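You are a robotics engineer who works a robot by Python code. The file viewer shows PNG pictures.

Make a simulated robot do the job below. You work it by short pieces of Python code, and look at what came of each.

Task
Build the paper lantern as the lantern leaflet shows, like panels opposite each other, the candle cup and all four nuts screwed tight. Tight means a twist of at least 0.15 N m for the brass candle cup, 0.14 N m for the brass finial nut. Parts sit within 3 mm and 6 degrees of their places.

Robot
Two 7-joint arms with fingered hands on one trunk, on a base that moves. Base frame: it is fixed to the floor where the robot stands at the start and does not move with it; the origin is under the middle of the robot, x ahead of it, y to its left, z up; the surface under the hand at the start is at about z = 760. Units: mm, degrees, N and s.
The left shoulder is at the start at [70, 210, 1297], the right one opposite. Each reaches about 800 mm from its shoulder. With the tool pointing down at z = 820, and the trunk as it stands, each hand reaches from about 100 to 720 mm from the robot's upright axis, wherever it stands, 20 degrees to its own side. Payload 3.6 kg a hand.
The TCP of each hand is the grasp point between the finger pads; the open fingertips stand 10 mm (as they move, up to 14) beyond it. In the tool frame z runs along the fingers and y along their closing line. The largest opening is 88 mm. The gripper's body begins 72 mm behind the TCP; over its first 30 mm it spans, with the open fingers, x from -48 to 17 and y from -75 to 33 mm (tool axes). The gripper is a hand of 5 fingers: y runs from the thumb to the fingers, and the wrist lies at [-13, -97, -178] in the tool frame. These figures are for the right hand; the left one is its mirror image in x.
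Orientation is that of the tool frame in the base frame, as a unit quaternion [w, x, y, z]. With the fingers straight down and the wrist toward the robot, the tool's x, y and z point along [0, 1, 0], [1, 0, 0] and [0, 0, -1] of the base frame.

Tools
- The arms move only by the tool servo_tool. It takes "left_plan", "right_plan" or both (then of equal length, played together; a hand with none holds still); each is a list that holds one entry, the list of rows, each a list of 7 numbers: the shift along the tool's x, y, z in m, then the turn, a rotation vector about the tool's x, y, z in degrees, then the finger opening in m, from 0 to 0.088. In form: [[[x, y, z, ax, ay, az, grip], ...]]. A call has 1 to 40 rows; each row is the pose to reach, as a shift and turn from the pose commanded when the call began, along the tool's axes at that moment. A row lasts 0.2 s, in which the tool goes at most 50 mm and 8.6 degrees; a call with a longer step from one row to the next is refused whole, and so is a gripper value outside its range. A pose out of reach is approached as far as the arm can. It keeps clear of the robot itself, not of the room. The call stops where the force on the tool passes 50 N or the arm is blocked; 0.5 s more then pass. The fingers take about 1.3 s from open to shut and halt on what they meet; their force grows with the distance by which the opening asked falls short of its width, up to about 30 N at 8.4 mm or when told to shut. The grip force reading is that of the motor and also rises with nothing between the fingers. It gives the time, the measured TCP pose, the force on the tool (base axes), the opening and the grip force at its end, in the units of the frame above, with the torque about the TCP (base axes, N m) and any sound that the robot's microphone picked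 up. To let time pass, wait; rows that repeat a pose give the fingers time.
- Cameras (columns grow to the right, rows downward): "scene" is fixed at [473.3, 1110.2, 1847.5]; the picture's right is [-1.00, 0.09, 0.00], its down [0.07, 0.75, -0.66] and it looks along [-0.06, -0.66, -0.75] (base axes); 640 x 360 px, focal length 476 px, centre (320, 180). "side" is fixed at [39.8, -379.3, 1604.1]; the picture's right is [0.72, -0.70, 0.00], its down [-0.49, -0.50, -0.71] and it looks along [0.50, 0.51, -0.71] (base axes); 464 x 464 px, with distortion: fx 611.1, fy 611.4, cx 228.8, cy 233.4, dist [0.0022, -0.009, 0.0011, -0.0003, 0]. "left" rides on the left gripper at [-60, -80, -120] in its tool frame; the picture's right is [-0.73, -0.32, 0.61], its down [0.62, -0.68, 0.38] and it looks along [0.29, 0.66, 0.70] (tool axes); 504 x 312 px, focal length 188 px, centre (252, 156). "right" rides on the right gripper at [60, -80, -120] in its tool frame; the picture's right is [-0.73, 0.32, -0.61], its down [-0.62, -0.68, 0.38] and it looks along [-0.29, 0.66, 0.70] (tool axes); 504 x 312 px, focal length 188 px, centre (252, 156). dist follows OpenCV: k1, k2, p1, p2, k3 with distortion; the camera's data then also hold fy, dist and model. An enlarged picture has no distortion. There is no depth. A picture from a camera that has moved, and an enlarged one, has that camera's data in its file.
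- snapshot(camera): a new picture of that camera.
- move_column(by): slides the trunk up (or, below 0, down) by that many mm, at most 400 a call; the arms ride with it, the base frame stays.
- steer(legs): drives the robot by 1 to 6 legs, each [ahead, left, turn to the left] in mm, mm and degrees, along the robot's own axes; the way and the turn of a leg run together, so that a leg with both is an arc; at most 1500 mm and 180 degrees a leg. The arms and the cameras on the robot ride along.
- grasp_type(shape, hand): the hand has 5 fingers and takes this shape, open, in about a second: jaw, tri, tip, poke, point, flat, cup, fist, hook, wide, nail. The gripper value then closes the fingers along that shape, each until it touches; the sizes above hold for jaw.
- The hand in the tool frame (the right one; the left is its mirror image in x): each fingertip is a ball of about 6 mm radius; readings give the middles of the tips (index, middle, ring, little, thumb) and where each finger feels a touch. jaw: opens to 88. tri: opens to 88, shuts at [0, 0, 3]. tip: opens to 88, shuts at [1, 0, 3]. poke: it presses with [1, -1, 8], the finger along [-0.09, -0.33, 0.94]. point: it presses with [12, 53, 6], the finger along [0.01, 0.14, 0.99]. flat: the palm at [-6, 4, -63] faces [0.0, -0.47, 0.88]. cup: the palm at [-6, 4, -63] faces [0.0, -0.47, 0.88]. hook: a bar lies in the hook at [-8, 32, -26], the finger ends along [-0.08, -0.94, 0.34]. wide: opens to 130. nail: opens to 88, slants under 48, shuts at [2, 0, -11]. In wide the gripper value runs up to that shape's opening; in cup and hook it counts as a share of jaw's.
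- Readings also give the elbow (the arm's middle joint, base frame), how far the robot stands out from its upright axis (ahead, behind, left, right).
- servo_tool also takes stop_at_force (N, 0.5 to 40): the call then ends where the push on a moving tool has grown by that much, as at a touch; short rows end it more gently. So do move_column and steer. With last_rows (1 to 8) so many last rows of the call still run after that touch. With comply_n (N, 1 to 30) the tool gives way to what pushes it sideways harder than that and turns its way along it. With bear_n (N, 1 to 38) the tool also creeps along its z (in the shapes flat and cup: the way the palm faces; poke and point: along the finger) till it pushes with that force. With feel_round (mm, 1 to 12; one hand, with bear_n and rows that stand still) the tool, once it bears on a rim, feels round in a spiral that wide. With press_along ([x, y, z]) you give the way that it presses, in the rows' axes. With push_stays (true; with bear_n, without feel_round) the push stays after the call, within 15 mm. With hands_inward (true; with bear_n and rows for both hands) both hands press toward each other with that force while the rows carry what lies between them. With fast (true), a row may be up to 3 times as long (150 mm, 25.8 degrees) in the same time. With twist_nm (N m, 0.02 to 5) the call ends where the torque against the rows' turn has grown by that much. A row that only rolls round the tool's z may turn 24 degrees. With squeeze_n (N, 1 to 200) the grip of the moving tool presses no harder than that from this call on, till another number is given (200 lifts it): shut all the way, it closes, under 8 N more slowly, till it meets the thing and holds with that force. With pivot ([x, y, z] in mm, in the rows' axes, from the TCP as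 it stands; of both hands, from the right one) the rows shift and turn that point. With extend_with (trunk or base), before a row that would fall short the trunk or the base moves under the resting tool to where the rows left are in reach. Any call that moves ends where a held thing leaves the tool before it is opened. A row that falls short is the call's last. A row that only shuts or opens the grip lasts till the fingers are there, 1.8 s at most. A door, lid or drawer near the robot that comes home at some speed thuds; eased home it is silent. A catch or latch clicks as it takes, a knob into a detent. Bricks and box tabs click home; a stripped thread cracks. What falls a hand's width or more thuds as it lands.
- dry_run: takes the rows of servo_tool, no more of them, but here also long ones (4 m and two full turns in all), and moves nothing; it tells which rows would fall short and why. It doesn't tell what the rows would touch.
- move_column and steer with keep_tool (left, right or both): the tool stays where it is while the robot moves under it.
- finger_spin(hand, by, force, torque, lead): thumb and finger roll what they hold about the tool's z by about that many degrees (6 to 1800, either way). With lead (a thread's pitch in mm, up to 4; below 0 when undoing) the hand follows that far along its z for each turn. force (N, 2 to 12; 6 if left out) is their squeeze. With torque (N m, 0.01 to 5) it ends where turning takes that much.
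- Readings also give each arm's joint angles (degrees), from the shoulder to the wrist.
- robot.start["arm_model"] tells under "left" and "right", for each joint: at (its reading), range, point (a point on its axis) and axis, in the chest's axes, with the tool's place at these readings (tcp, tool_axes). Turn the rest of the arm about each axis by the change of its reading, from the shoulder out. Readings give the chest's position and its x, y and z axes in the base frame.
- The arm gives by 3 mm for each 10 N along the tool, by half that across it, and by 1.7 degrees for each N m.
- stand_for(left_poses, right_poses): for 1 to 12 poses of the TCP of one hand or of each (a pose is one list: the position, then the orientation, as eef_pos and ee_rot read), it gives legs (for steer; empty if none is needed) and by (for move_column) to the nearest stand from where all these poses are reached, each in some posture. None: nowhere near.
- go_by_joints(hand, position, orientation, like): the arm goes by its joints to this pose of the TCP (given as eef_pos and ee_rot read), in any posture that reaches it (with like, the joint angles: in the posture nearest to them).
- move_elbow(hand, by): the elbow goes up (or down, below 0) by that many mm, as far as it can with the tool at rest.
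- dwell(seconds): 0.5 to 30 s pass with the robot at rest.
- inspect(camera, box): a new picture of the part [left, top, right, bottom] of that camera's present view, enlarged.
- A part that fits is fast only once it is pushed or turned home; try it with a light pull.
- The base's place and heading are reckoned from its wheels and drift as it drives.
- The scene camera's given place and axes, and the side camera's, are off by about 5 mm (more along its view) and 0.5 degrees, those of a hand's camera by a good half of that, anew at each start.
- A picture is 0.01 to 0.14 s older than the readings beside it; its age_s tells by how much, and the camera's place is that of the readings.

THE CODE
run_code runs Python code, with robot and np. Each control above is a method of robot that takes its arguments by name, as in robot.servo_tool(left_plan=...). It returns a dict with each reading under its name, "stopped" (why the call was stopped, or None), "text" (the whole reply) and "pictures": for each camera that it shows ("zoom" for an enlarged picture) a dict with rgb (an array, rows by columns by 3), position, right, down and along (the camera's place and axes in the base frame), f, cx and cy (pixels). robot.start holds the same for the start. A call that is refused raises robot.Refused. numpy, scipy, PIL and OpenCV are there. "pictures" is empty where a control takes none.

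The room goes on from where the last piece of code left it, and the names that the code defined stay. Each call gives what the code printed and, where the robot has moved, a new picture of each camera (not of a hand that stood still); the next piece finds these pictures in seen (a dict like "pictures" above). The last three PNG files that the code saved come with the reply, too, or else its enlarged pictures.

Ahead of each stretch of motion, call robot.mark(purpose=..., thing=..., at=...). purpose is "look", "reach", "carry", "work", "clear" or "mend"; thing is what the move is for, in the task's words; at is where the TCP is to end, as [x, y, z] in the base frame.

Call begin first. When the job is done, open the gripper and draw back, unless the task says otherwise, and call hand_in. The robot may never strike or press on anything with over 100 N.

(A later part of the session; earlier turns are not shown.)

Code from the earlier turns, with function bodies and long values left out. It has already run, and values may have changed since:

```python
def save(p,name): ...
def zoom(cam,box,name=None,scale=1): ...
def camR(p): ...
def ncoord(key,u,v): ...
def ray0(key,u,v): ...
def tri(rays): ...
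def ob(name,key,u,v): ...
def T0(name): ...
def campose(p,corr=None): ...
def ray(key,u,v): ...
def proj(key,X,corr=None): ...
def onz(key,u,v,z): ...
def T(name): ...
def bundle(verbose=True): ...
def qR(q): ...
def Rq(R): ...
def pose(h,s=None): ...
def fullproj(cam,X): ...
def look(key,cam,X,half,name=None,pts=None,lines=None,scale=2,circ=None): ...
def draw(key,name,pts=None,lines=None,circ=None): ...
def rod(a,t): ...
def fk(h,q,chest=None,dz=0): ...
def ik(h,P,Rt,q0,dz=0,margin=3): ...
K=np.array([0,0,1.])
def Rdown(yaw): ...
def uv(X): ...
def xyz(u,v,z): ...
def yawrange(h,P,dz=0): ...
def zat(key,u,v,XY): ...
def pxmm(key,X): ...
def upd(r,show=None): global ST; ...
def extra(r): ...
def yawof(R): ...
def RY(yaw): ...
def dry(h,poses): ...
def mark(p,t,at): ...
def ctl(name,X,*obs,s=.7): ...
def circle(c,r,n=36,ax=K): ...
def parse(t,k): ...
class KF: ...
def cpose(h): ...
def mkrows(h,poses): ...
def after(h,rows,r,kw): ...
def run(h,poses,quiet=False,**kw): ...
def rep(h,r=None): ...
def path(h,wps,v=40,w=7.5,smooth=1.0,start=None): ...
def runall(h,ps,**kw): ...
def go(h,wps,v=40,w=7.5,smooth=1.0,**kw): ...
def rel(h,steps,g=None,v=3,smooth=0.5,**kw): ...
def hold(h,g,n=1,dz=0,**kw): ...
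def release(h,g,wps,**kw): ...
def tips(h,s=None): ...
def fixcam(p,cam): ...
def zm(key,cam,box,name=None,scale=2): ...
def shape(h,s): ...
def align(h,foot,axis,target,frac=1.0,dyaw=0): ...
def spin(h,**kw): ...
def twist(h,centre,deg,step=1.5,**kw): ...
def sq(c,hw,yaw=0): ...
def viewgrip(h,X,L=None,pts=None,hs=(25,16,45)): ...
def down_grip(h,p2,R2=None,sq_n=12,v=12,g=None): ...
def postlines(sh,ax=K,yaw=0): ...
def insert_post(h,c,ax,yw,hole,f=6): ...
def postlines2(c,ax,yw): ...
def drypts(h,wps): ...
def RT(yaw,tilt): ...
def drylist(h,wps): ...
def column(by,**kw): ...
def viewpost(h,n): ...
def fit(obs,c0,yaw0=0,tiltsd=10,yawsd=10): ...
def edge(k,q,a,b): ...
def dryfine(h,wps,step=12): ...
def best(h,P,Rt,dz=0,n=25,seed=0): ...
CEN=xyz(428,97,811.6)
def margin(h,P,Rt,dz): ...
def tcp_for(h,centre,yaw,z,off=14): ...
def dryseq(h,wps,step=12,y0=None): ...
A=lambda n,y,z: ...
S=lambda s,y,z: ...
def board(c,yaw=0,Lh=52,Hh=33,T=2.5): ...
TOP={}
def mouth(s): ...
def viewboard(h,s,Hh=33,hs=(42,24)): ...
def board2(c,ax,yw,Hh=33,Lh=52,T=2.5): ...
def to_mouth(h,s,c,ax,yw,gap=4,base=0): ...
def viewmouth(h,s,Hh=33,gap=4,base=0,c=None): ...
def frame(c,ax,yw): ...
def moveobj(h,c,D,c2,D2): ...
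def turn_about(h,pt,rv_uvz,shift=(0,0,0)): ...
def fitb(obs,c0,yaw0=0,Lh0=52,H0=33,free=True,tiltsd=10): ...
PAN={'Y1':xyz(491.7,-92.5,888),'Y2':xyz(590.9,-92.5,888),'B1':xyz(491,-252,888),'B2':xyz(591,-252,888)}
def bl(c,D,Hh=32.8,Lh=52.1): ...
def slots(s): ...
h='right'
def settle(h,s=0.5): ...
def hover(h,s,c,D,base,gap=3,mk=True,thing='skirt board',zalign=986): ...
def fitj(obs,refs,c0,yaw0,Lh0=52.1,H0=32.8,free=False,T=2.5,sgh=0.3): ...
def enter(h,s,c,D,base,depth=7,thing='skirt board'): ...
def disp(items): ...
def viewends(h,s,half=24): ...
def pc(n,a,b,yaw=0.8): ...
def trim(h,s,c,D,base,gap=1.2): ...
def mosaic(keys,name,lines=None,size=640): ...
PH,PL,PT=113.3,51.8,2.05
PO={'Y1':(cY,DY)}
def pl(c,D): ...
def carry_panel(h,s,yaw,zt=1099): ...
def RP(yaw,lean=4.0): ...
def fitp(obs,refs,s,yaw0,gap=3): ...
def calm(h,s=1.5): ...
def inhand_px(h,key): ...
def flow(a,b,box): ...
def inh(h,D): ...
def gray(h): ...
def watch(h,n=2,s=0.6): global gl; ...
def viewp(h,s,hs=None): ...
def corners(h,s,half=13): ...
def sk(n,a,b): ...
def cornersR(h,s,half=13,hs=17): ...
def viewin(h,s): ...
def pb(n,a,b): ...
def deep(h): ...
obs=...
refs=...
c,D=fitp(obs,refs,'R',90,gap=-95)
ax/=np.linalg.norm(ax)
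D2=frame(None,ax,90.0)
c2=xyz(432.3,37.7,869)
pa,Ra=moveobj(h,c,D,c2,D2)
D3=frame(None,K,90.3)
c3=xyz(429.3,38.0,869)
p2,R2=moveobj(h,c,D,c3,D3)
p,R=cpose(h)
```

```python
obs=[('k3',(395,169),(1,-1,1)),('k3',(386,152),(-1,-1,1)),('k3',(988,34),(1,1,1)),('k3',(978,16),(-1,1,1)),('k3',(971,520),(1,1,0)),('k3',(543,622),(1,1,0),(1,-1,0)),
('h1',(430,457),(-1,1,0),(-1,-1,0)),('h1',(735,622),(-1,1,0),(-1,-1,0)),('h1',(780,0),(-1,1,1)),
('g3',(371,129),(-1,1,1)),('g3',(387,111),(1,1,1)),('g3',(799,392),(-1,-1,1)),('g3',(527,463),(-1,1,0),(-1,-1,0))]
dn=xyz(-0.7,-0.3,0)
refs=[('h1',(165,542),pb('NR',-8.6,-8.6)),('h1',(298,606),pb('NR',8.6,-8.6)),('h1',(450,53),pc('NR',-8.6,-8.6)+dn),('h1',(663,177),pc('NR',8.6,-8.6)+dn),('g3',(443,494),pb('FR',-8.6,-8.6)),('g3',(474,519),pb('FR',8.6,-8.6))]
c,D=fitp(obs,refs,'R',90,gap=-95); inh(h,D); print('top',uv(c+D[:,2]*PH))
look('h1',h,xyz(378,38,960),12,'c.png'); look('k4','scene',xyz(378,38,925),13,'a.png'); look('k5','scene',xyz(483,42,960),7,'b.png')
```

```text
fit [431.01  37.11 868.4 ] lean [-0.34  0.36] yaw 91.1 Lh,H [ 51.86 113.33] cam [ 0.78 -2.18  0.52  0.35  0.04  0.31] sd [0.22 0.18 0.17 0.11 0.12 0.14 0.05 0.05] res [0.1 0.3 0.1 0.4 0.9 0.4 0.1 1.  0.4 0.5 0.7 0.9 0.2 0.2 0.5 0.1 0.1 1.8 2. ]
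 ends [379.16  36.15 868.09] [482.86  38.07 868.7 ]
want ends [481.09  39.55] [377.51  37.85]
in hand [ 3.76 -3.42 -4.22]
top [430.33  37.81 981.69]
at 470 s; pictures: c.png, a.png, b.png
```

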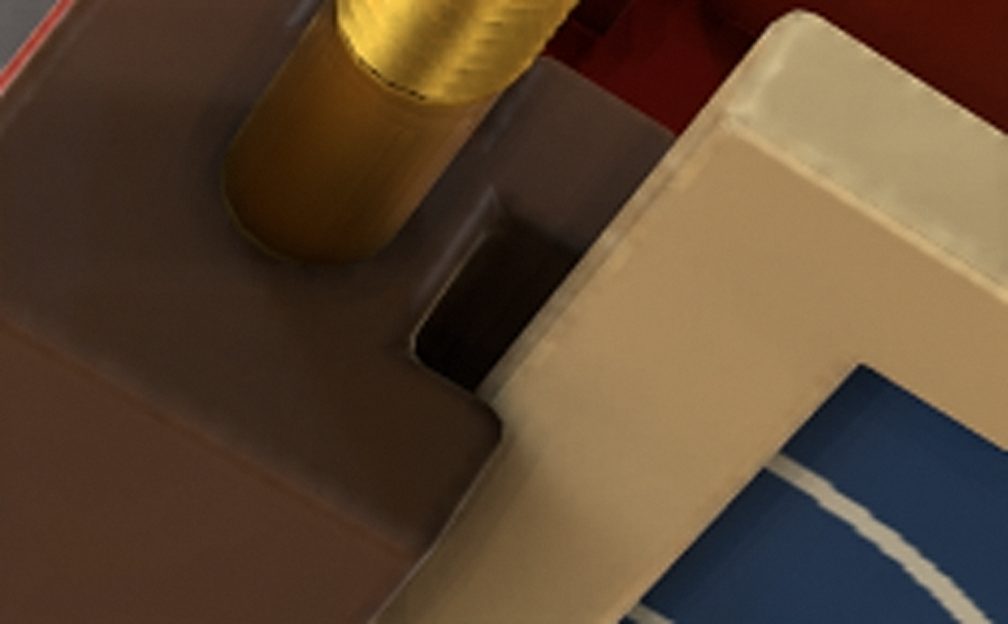

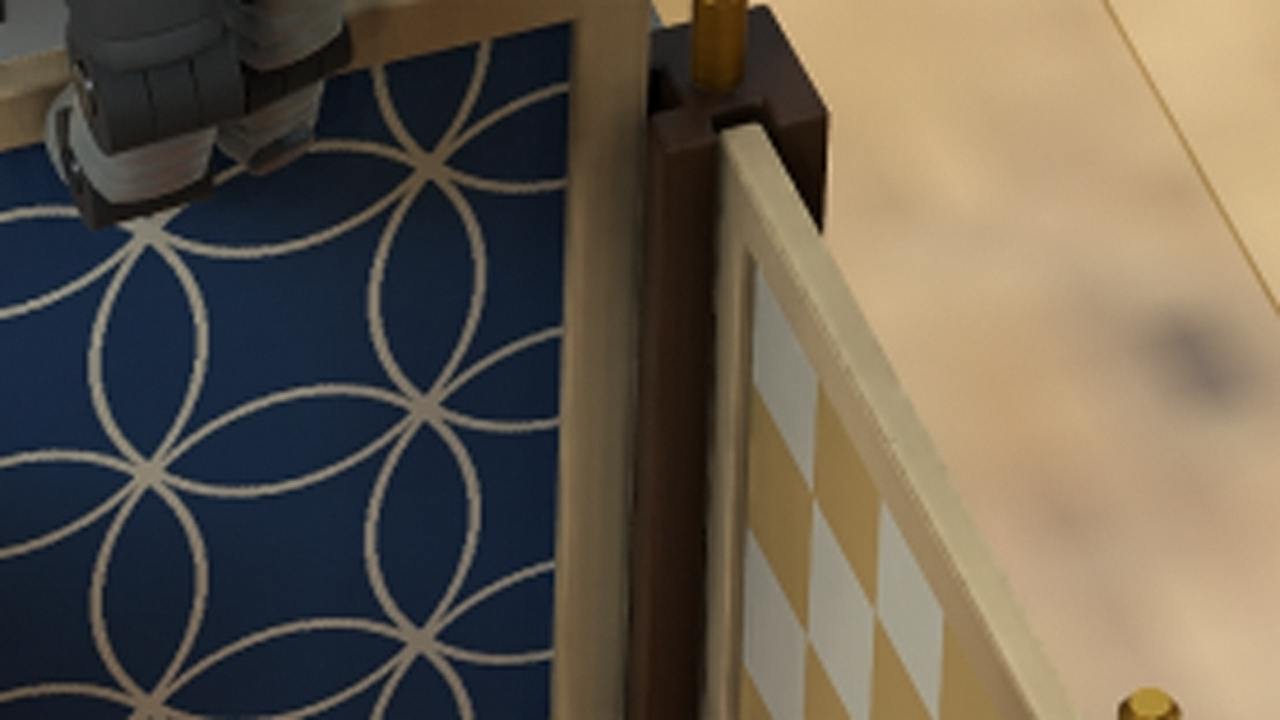

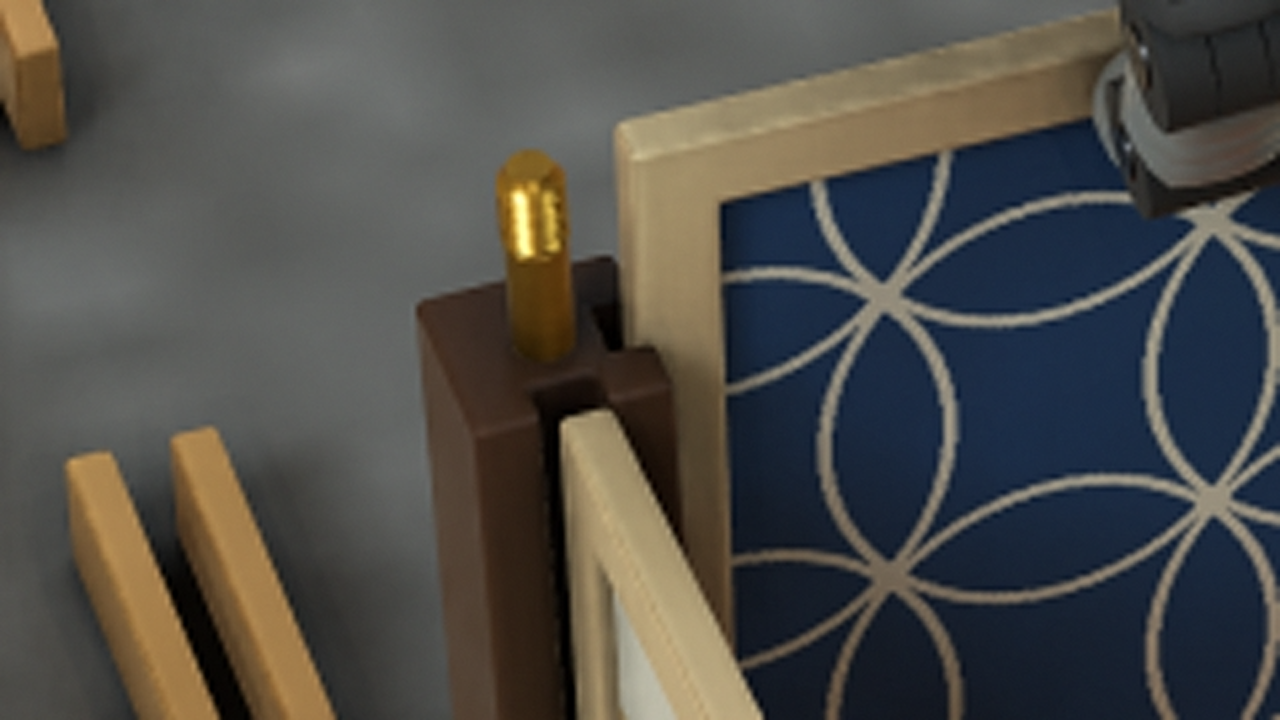

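```python
D3=frame(None,K,91.0); c3=xyz(429.1,38.6,866)
p2,R2=moveobj(h,c,D,c3,D3); p,R=cpose(h)
print(uv(p2)-uv(p),yawof(R2),np.degrees(uv(R2[:,2])[:2]))
mark('mend','blue panel',p2)
r=go(h,[(p2,R2,0,1.2)],w=0.6,smooth=0.4)
deep(h)
```

```text
[-1.25  0.81 -2.38] 86.66456369870218 [-3.34  3.82]
right t=471.5 uvz=[429.75  39.83 978.4 ] cmd=[427.98  39.02 976.89] yaw=86.7 zax=[-3.32  3.83] w=1.3 gf=7.7 F=[0.14 0.58 0.6 ] M=[-0.012, -0.007, 0.02] q=[81.2, 21.8, -108.8, 91.5, 115.4, -37.3, -49.2] chz=1314.9
    right joints allow a turn about the tool's z of: [10.0, -80.0] | ['right_touch: [[7.0, 0.5, 3.2], [-8.2, 2.5, 2.9], -, -, [0.6, -3.8, 1.9]]']
at 471 s; pictures: scene, side, b.png, a.png, c.png
```

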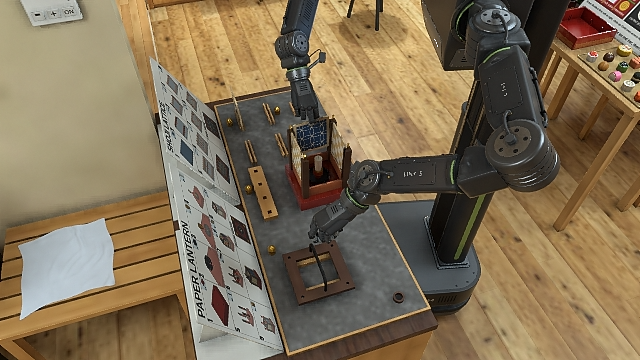

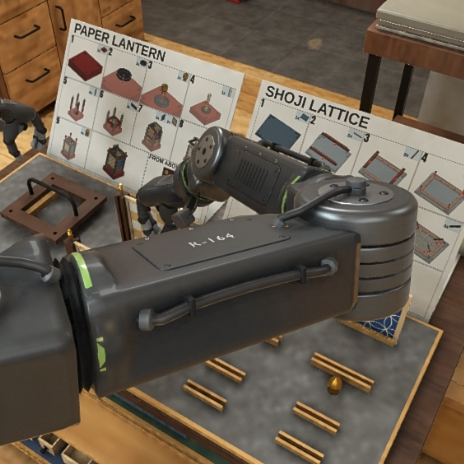

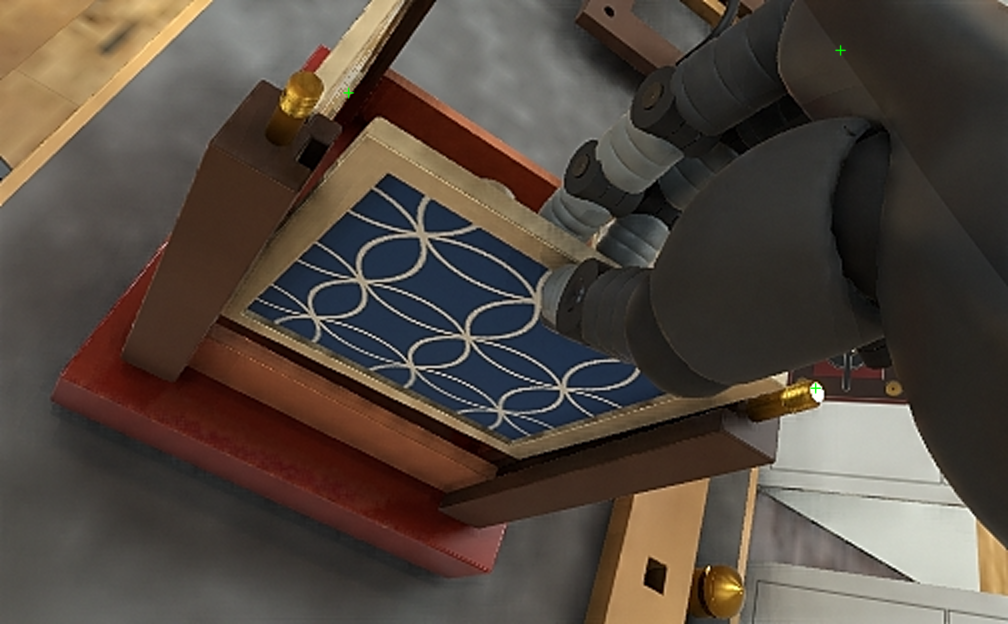

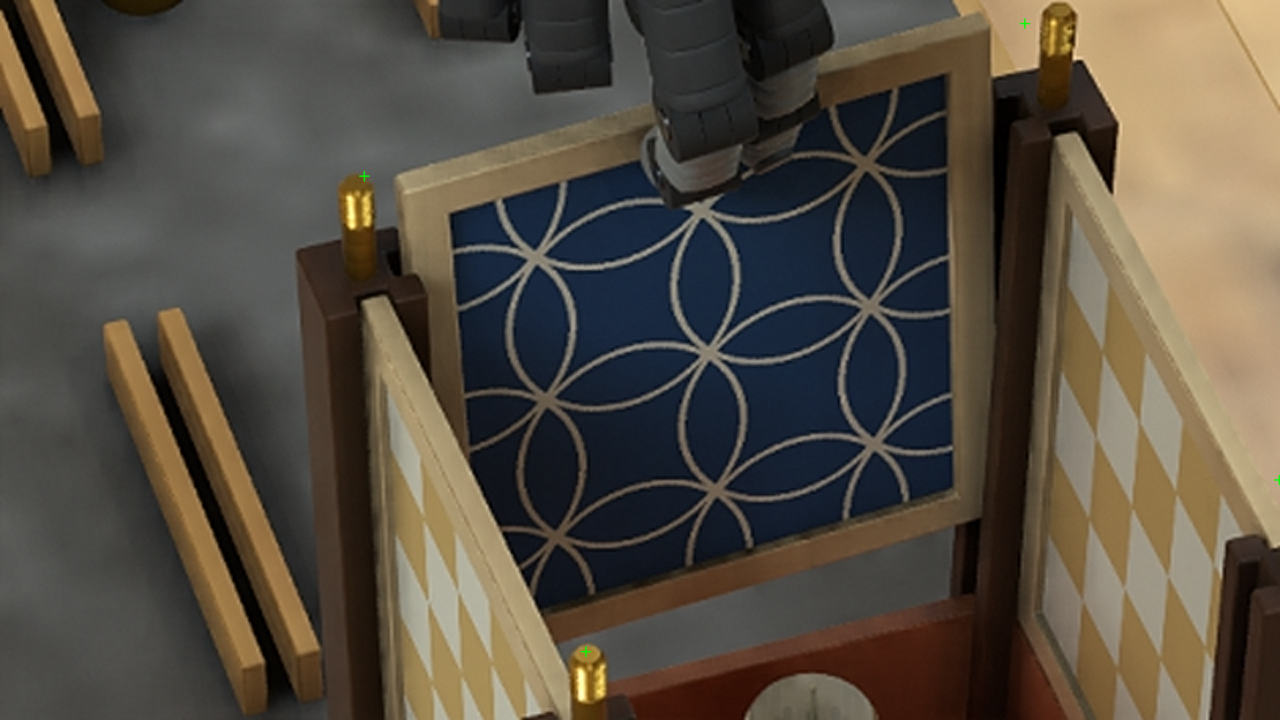

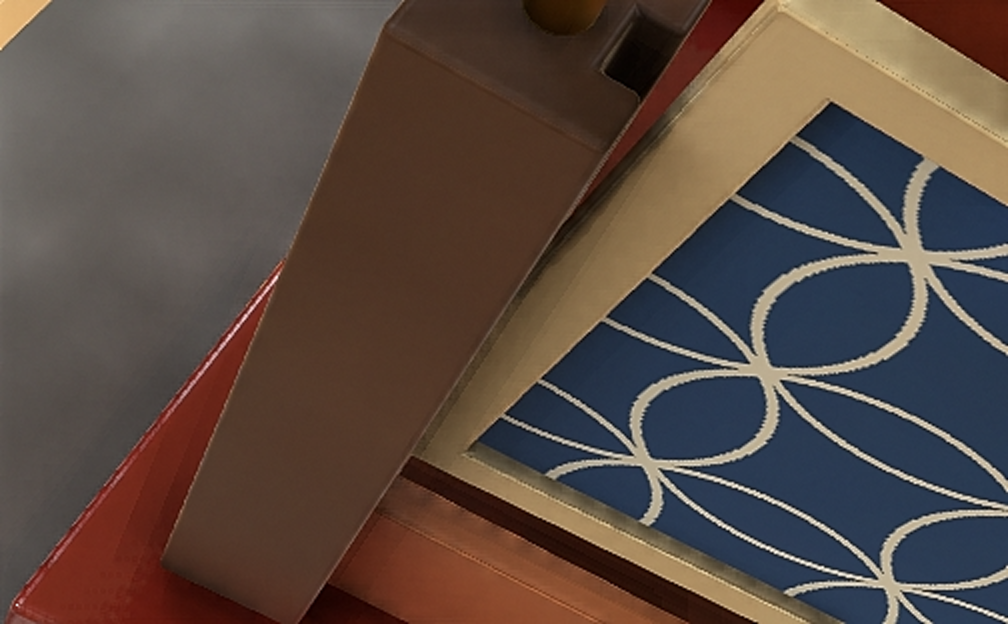

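```python
obs=[('k3',(404,191),(1,-1,1)),('k3',(395,175),(-1,-1,1)),('k3',(991,29),(1,1,1)),('k3',(981,11),(-1,1,1)),('k3',(980,519),(1,1,0),(1,-1,0)),('k3',(555,642),(1,1,0),(1,-1,0)),('k3',(996,320),(1,1,0),(1,1,1)),
('h1',(415,458),(-1,1,0),(-1,-1,0)),('h1',(735,622),(-1,1,0),(-1,-1,0)),('h1',(778,5),(-1,1,1)),
('g3',(361,135),(-1,1,1)),('g3',(377,117),(1,1,1)),('g3',(518,459),(-1,-1,0)),('g3',(750,400),(-1,-1,0),(-1,-1,1))]
refs=[('h1',(161,562),pb('NR',-8.6,-8.6)+xyz(-0.6,0,0)),('g3',(120,354),pb('NR',-8.6,-8.6)+xyz(-0.6,0,0)),('g3',(174,383),pb('NR',8.6,-8.6)+xyz(-0.6,0,0)),('g3',(440,503),pb('FR',-8.6,-8.6)),('g3',(480,528),pb('FR',8.6,-8.6)),('g3',(817,393),TOP['FR']+xyz(1,0.8,0))]
c,D=fitp(obs,refs,'R',90,gap=-95); inh(h,D); print('top',uv(c+D[:,2]*PH))
```

```text
fit [425.53  38.72 866.27] lean [ 1.95 -0.45] yaw 92.4 Lh,H [ 51.83 113.32] cam [ 1.19 -2.28  0.83  0.43  0.23  0.05] sd [0.21 0.17 0.19 0.12 0.12 0.13 0.05 0.05] res [0.1 0.3 0.1 0.4 0.4 0.2 0.2 0.1 0.8 0.4 0.6 0.4 0.4 0.  0.3 0.7 0.6 1.2 0.9 0.1]
 ends [373.78  36.58 868.01] [477.29  40.87 864.53]
want ends [481.09  39.55] [377.51  37.85]
in hand [ 3.37 -1.41 -5.52]
top [429.38  37.83 979.5 ]
at 471 s; pictures: none, as the robot has not moved
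```

```python
top=c+D[:,2]*PH
p2,R2=turn_about(h,top,(-0.2,-1.6,-1.2),(-0.1,0.6,-2))
mark('carry','blue panel',np.r_[p2[:2],954.8])
r=go(h,[(p2,R2,0,2),(np.r_[p2[:2],960],None,0,5),(np.r_[p2[:2],954.8],None,0,2.5)],w=0.9,smooth=0.4,stop_at_force=4)
deep(h)
```

```text
right t=473.8 uvz=[428.35  39.56 955.2 ] cmd=[428.02  39.65 954.77] yaw=85.6 zax=[-1.64  3.68] w=1.6 gf=8.5 F=[-0.73 -0.44  3.2 ] M=[-0.007, -0.029, 0.02] q=[79.0, 21.4, -109.8, 90.6, 112.5, -34.2, -48.6] chz=1314.8
    right joints allow a turn about the tool's z of: [10.0, -80.0] | ['right_touch: [[7.0, 0.7, 3.1], [-8.4, 2.3, 2.4], -, -, [0.2, -3.5, 2.1]]']
at 474 s; pictures: scene, right, side, b.png, a.png, c.png
```

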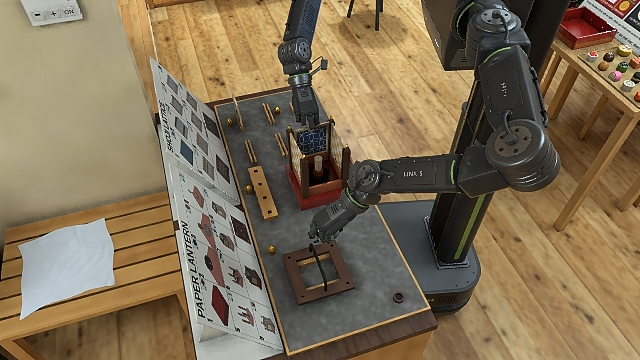

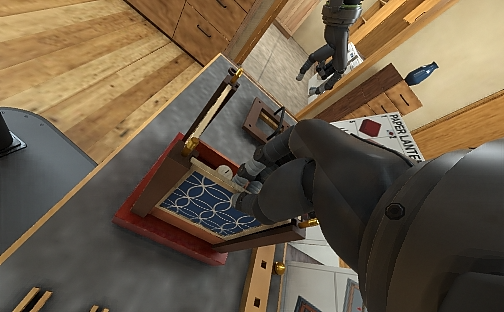

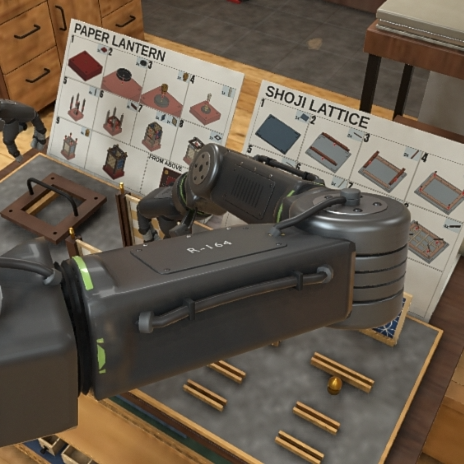

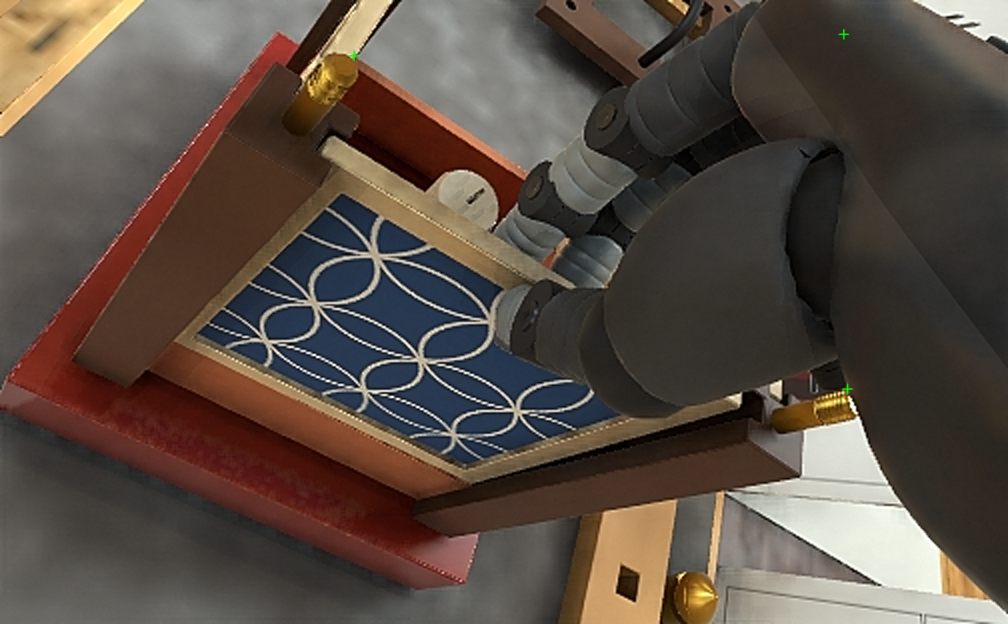

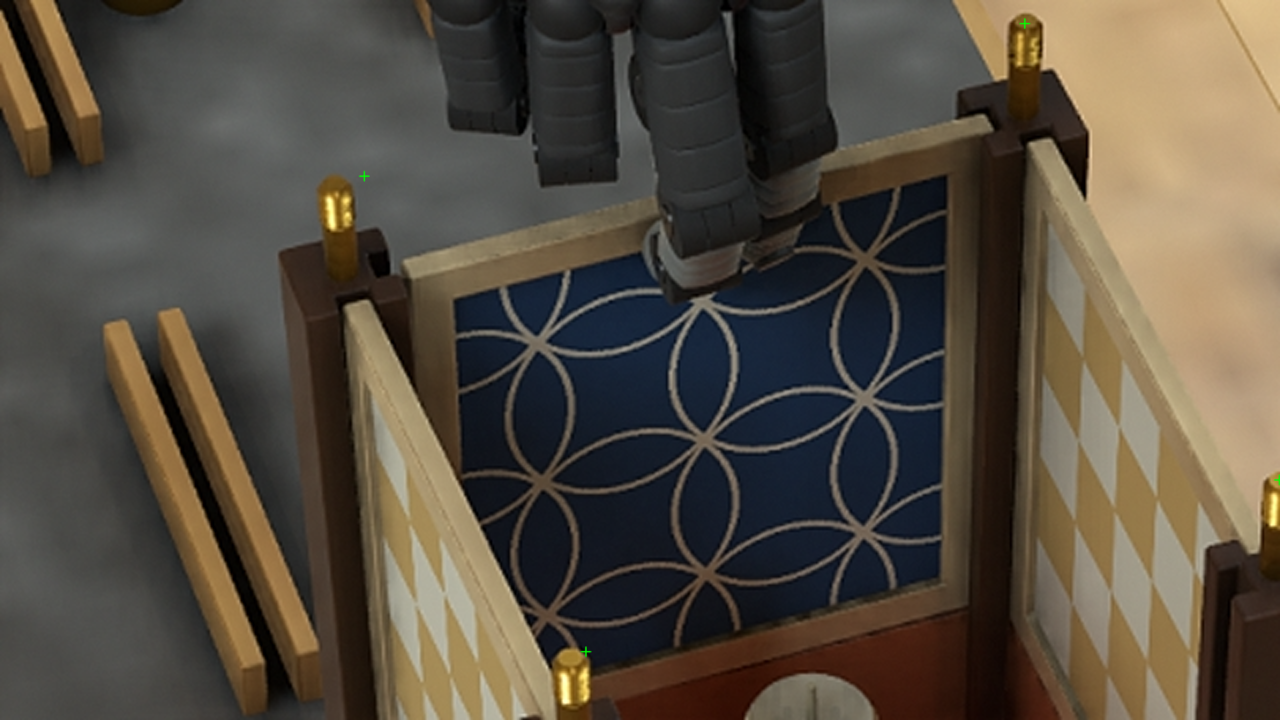

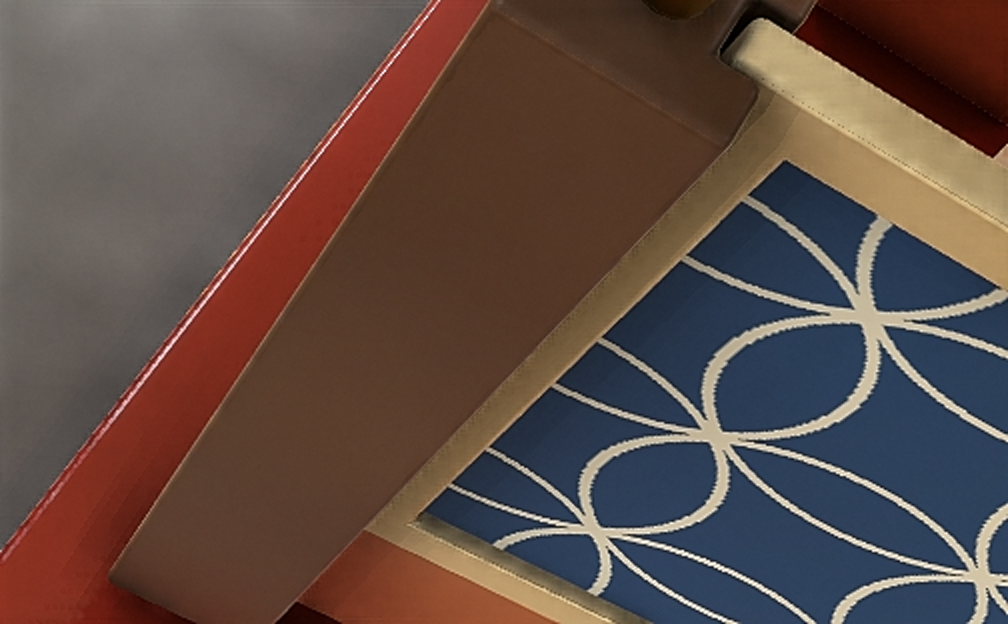

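```python
look('h2',h,xyz(481,39,850),10,'c.png'); look('h3',h,xyz(481,39,950),12,'b.png'); look('k5','scene',xyz(483,42,960),7,'a.png')
```

```text
at 474 s; pictures: c.png, b.png, a.png
```

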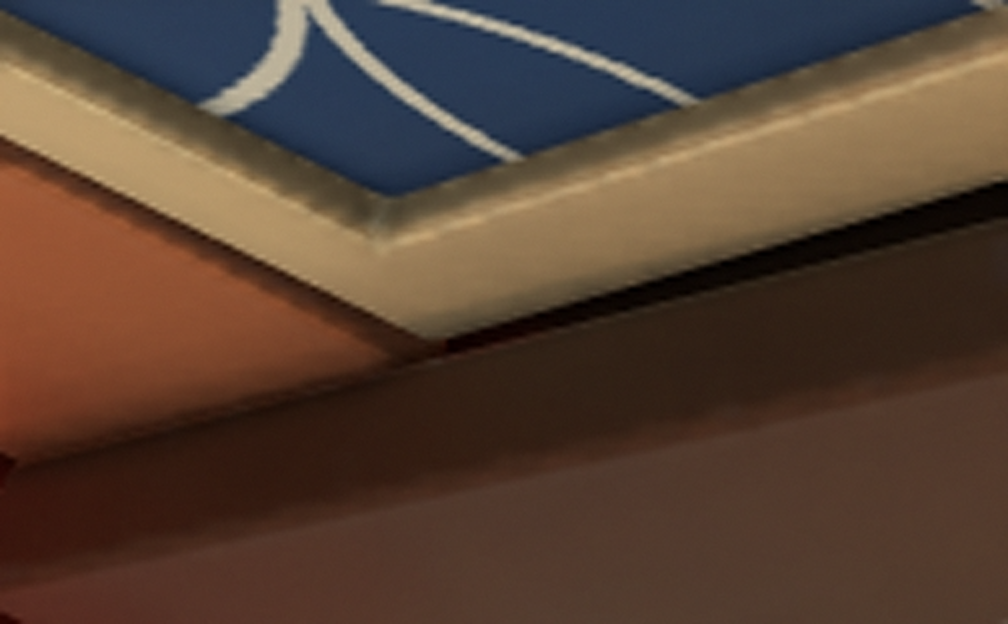

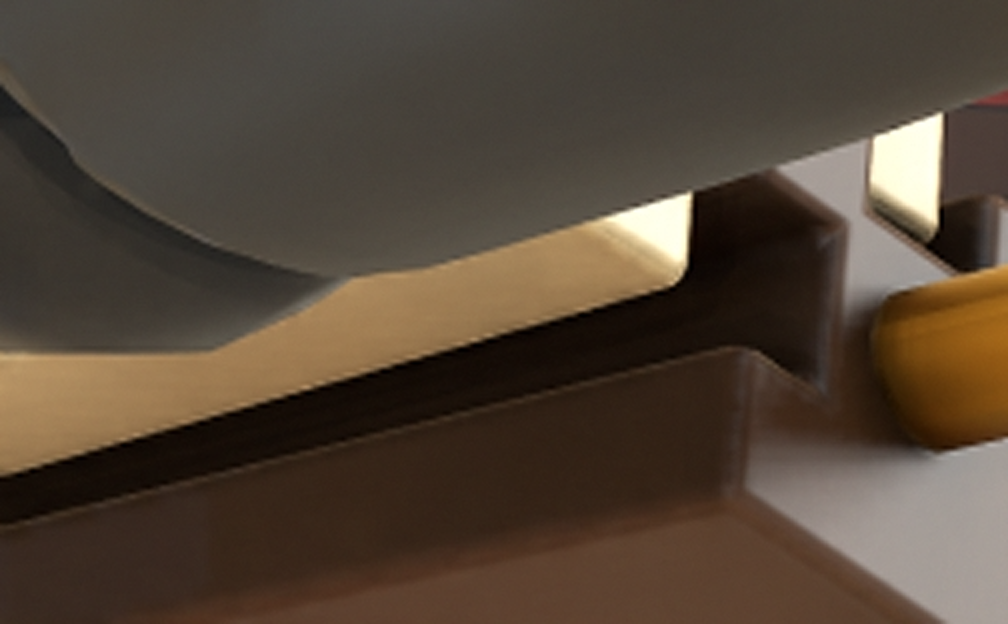

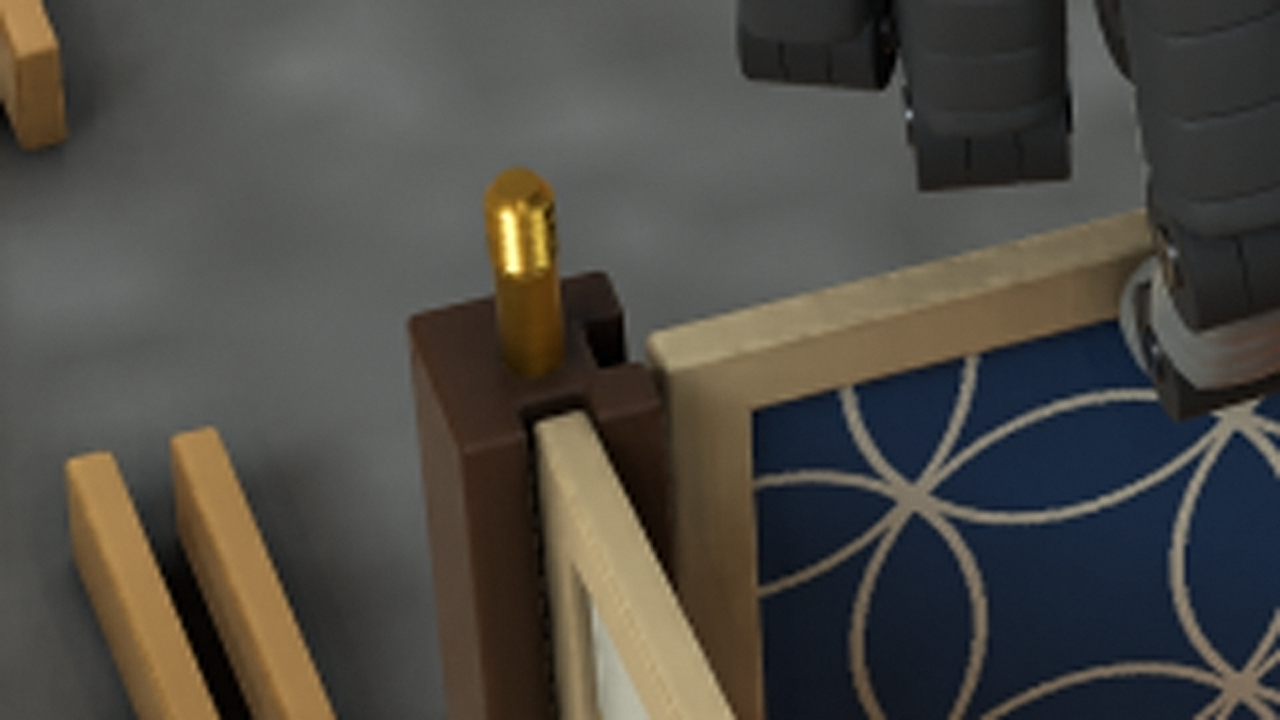

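```python
obs=[('h2',(432,343),(-1,-1,0)),('h2',(0,135),(-1,1,0),(-1,-1,0)),('h2',(1008,178),(-1,-1,0),(-1,-1,1)),('h3',(684,288),(-1,-1,1)),
('k5',(665,370),(1,-1,1)),('k5',(647,338),(-1,-1,1)),('h1',(722,61),(-1,1,1)),('h1',(762,16),(1,1,1)),('h1',(366,527),(-1,1,0),(-1,-1,0)),('h1',(560,622),(-1,1,0),(-1,-1,0)),
('k3',(985,114),(-1,1,1)),('k3',(968,608),(1,1,0),(1,-1,0)),('k3',(600,697),(1,1,0),(1,-1,0))]
dF=xyz(3.9,1.0,0)
refs=[('h1',(106,581),pb('NR',-8.6,-8.6)),('h1',(724,148),pc('NR',8.6,-8.6)),('g3',(413,511),pb('FR',-8.6,-8.6)+xyz(.4,0,0)),('g3',(450,537),pb('FR',8.6,-8.6)+xyz(.4,0,0)),('g3',(228,131),pc('NR',-8.6,-8.6)),('h3',(742,492),pc('FR',-8.6,-8.6)+dF)]
c,D=fitp(obs,refs,'R',90,gap=-115); inh(h,D); t_=c+D[:,2]*PH; print('top',uv(t_),uv(t_+D[:,1]*PL),uv(t_-D[:,1]*PL))
```

```text
fit [428.38  38.21 846.24] lean [0.38 0.48] yaw 91.4 Lh,H [ 51.83 113.3 ] cam [ 1.48 -2.92  0.53  0.62  0.08 -0.01] sd [0.24 0.16 0.16 0.11 0.12 0.13 0.05 0.05] res [0.2 0.  0.1 0.1 0.4 0.4 0.7 0.4 0.1 0.  0.6 0.6 0.6 0.5 0.4 1.6 1.2 0.5 0.4]
 ends [376.56  36.97 846.59] [480.19  39.46 845.89]
want ends [481.09  39.55] [377.51  37.85]
in hand [ 4.14 -1.38 -5.7 ]
top [429.12  39.16 959.53] [377.34  37.92 959.88] [480.9   40.41 959.19]
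at 474 s; pictures: none, as the robot has not moved
```

```python
p,R=cpose(h)
mark('clear','blue panel',p)
r=run(h,[(p,R,16)])
look('h2',h,xyz(481,39,850),10,'c.png'); look('g3',h,xyz(429,39,940),75,'b.png',pts=list(TOP.values()))
look('k3','scene',xyz(440,39,925),22,'a.png',pts=list(TOP.values()))
```

```text
right t=475.3 uvz=[428.9   39.73 955.2 ] cmd=[428.12  39.66 954.81] yaw=85.6 zax=[-1.63  3.69] w=16.2 gf=0.0 F=[-0.12 -0.49  0.5 ] M=[-0.029, -0.034, 0.0] q=[78.9, 21.4, -109.9, 90.5, 112.4, -34.2, -48.7] chz=1316.1
    right joints allow a turn about the tool's z of: [10.0, -80.0] | []
at 475 s; pictures: scene, right, side, c.png, b.png, a.png
```

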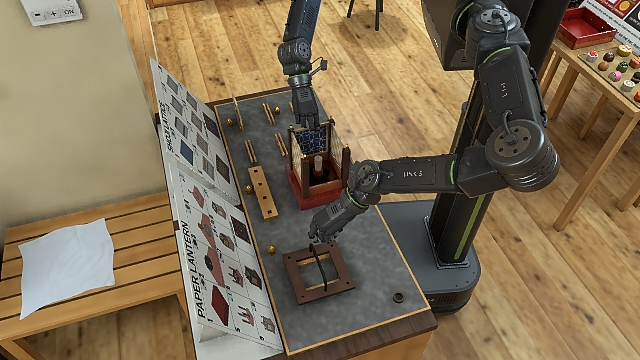

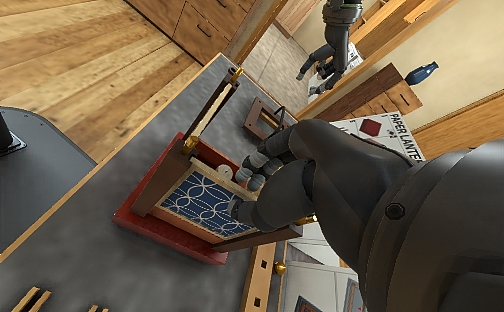

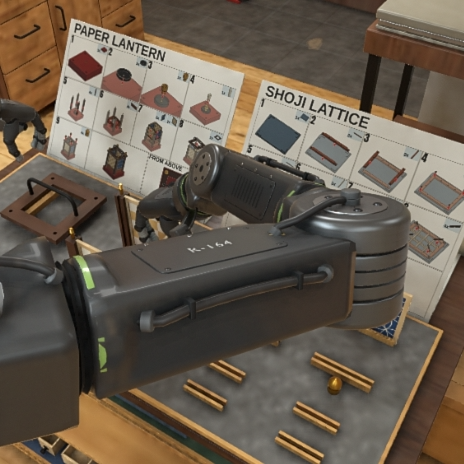

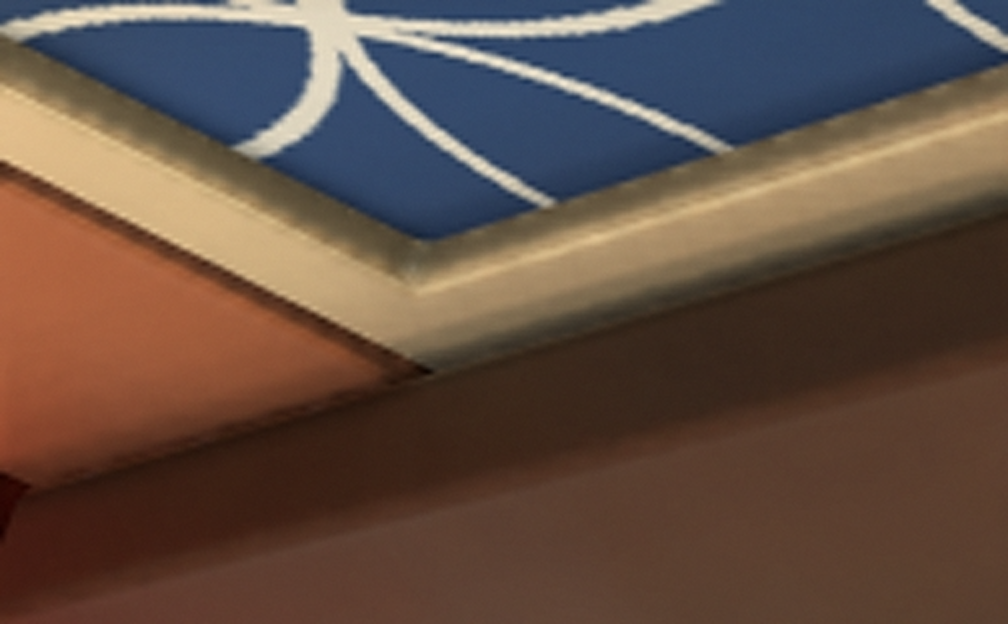

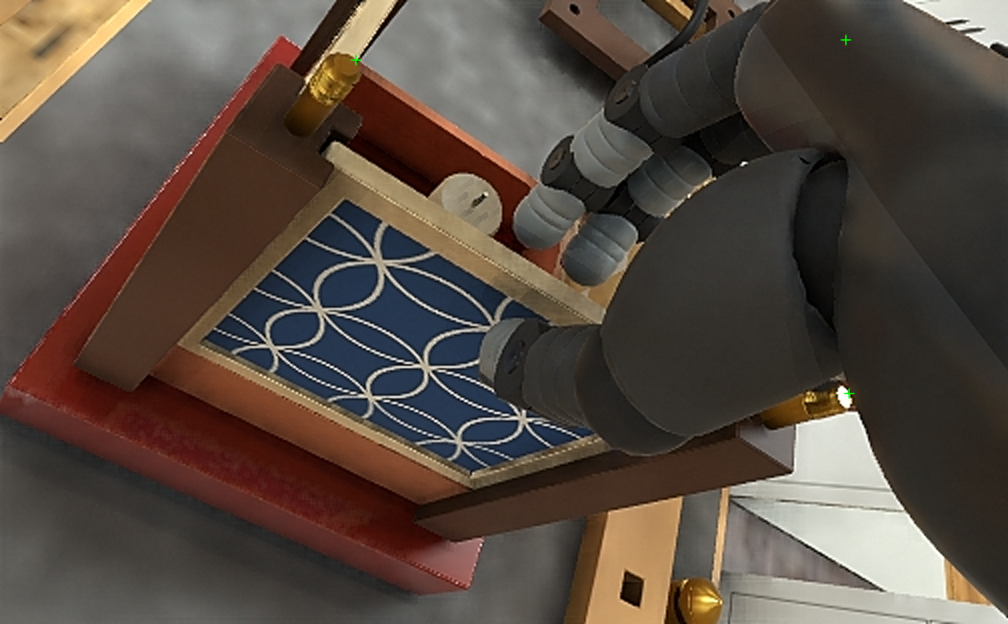

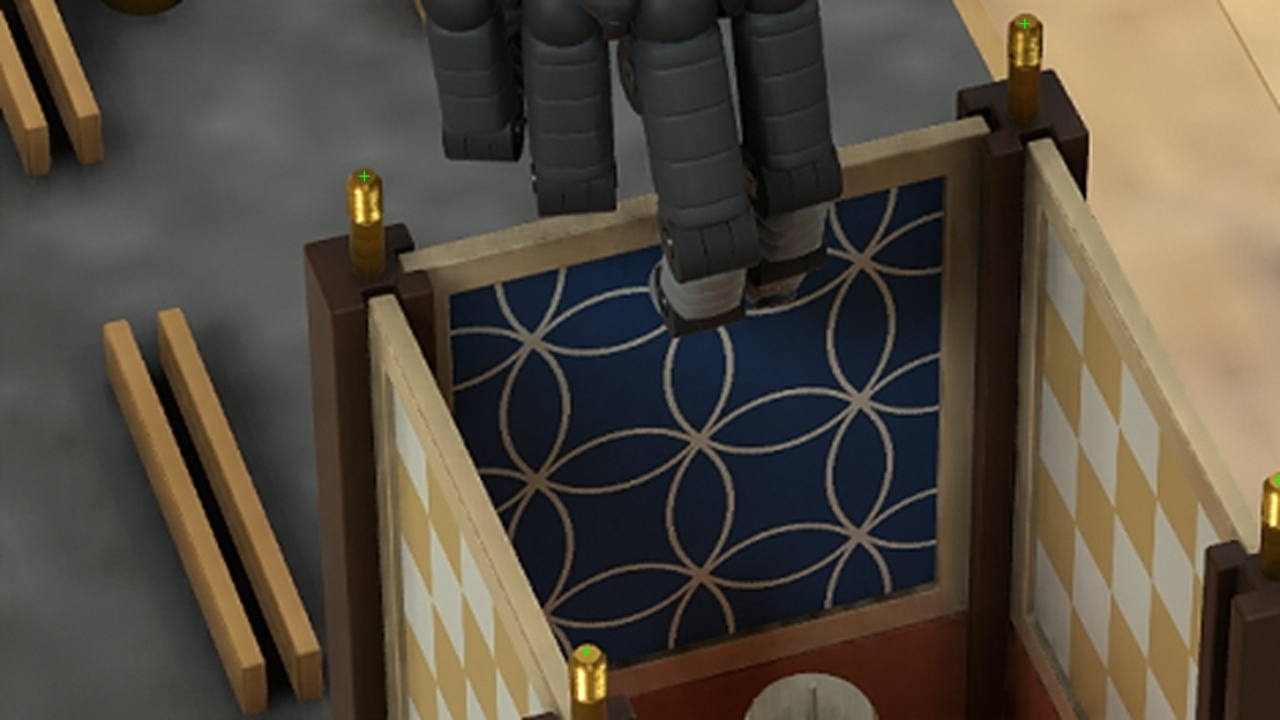

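```python
p,R=cpose(h)
Pg=PAN['B2']+xyz(1.0,0,-3)
wps=[(np.r_[p[:2],975],None,16,10),(np.r_[p[:2],1003]+xyz(0,-5,0),None,18,20),(xyz(470,-70,1008),RY(55),22),(Pg+xyz(-15,30,70),RY(5),22),(Pg+[0,0,22],RY(0),22,18)]
ps=path(h,wps); dry(h,ps)
ps2=path(h,[(Pg,RY(0),18)],start=ps[-1]); dry(h,ps+ps2)
```

```text
dry 20 : every row is in reach | right fingertips at the last pose, as now bent (base frame): [[649.0, -91.0, 904.0], [653.0, -104.0, 904.0], [637.0, -123.0, 955.0], [640.0, -132.0, 961.0], [624.0, -104.0, 904.0]]
dry 23 : every row is in reach | right fingertips at the last pose, as now bent (base frame): [[649.0, -91.0, 882.0], [654.0, -104.0, 882.0], [637.0, -123.0, 933.0], [640.0, -132.0, 939.0], [624.0, -104.0, 882.0]]
at 475 s; pictures: scene, side
```

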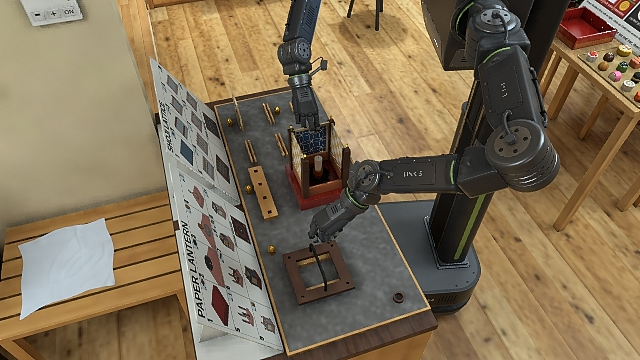

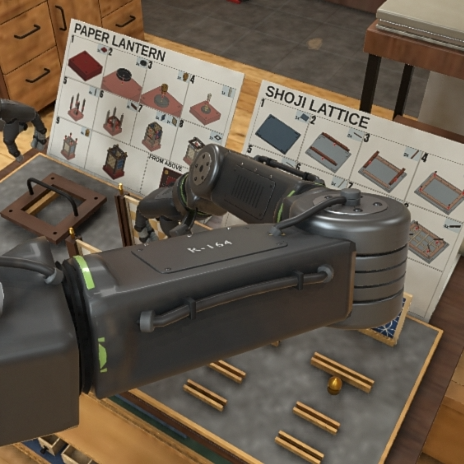

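```python
mark('reach','blue panel',Pg)
r=runall(h,ps)
look('f2','scene',PAN['B2'],16,'b.png',lines=pl(*PO['B2']),circ=[(t,6) for t in tips(h)[[0,1,4]]])
look('f3',h,PAN['B2'],45,'c.png',lines=pl(*PO['B2']))
look('s1','side',np.r_[CEN[:2],945],66,'a.png',pts=list(TOP.values()))
```

```text
right t=479.7 uvz=[ 596.63 -252.01  906.5 ] cmd=[ 596.02 -251.42  906.72] yaw=0.0 zax=[0.01 0.04] w=21.4 gf=0.1 F=[-0.17 -0.27 -0.3 ] M=[0.012, 0.007, -0.02] q=[78.1, 28.5, -116.9, 60.8, 68.1, -23.4, 42.0] chz=1314.1
    right joints allow a turn about the tool's z of: [80.0, 0.0] | []
at 480 s; pictures: scene, right, side, b.png, c.png, a.png
```

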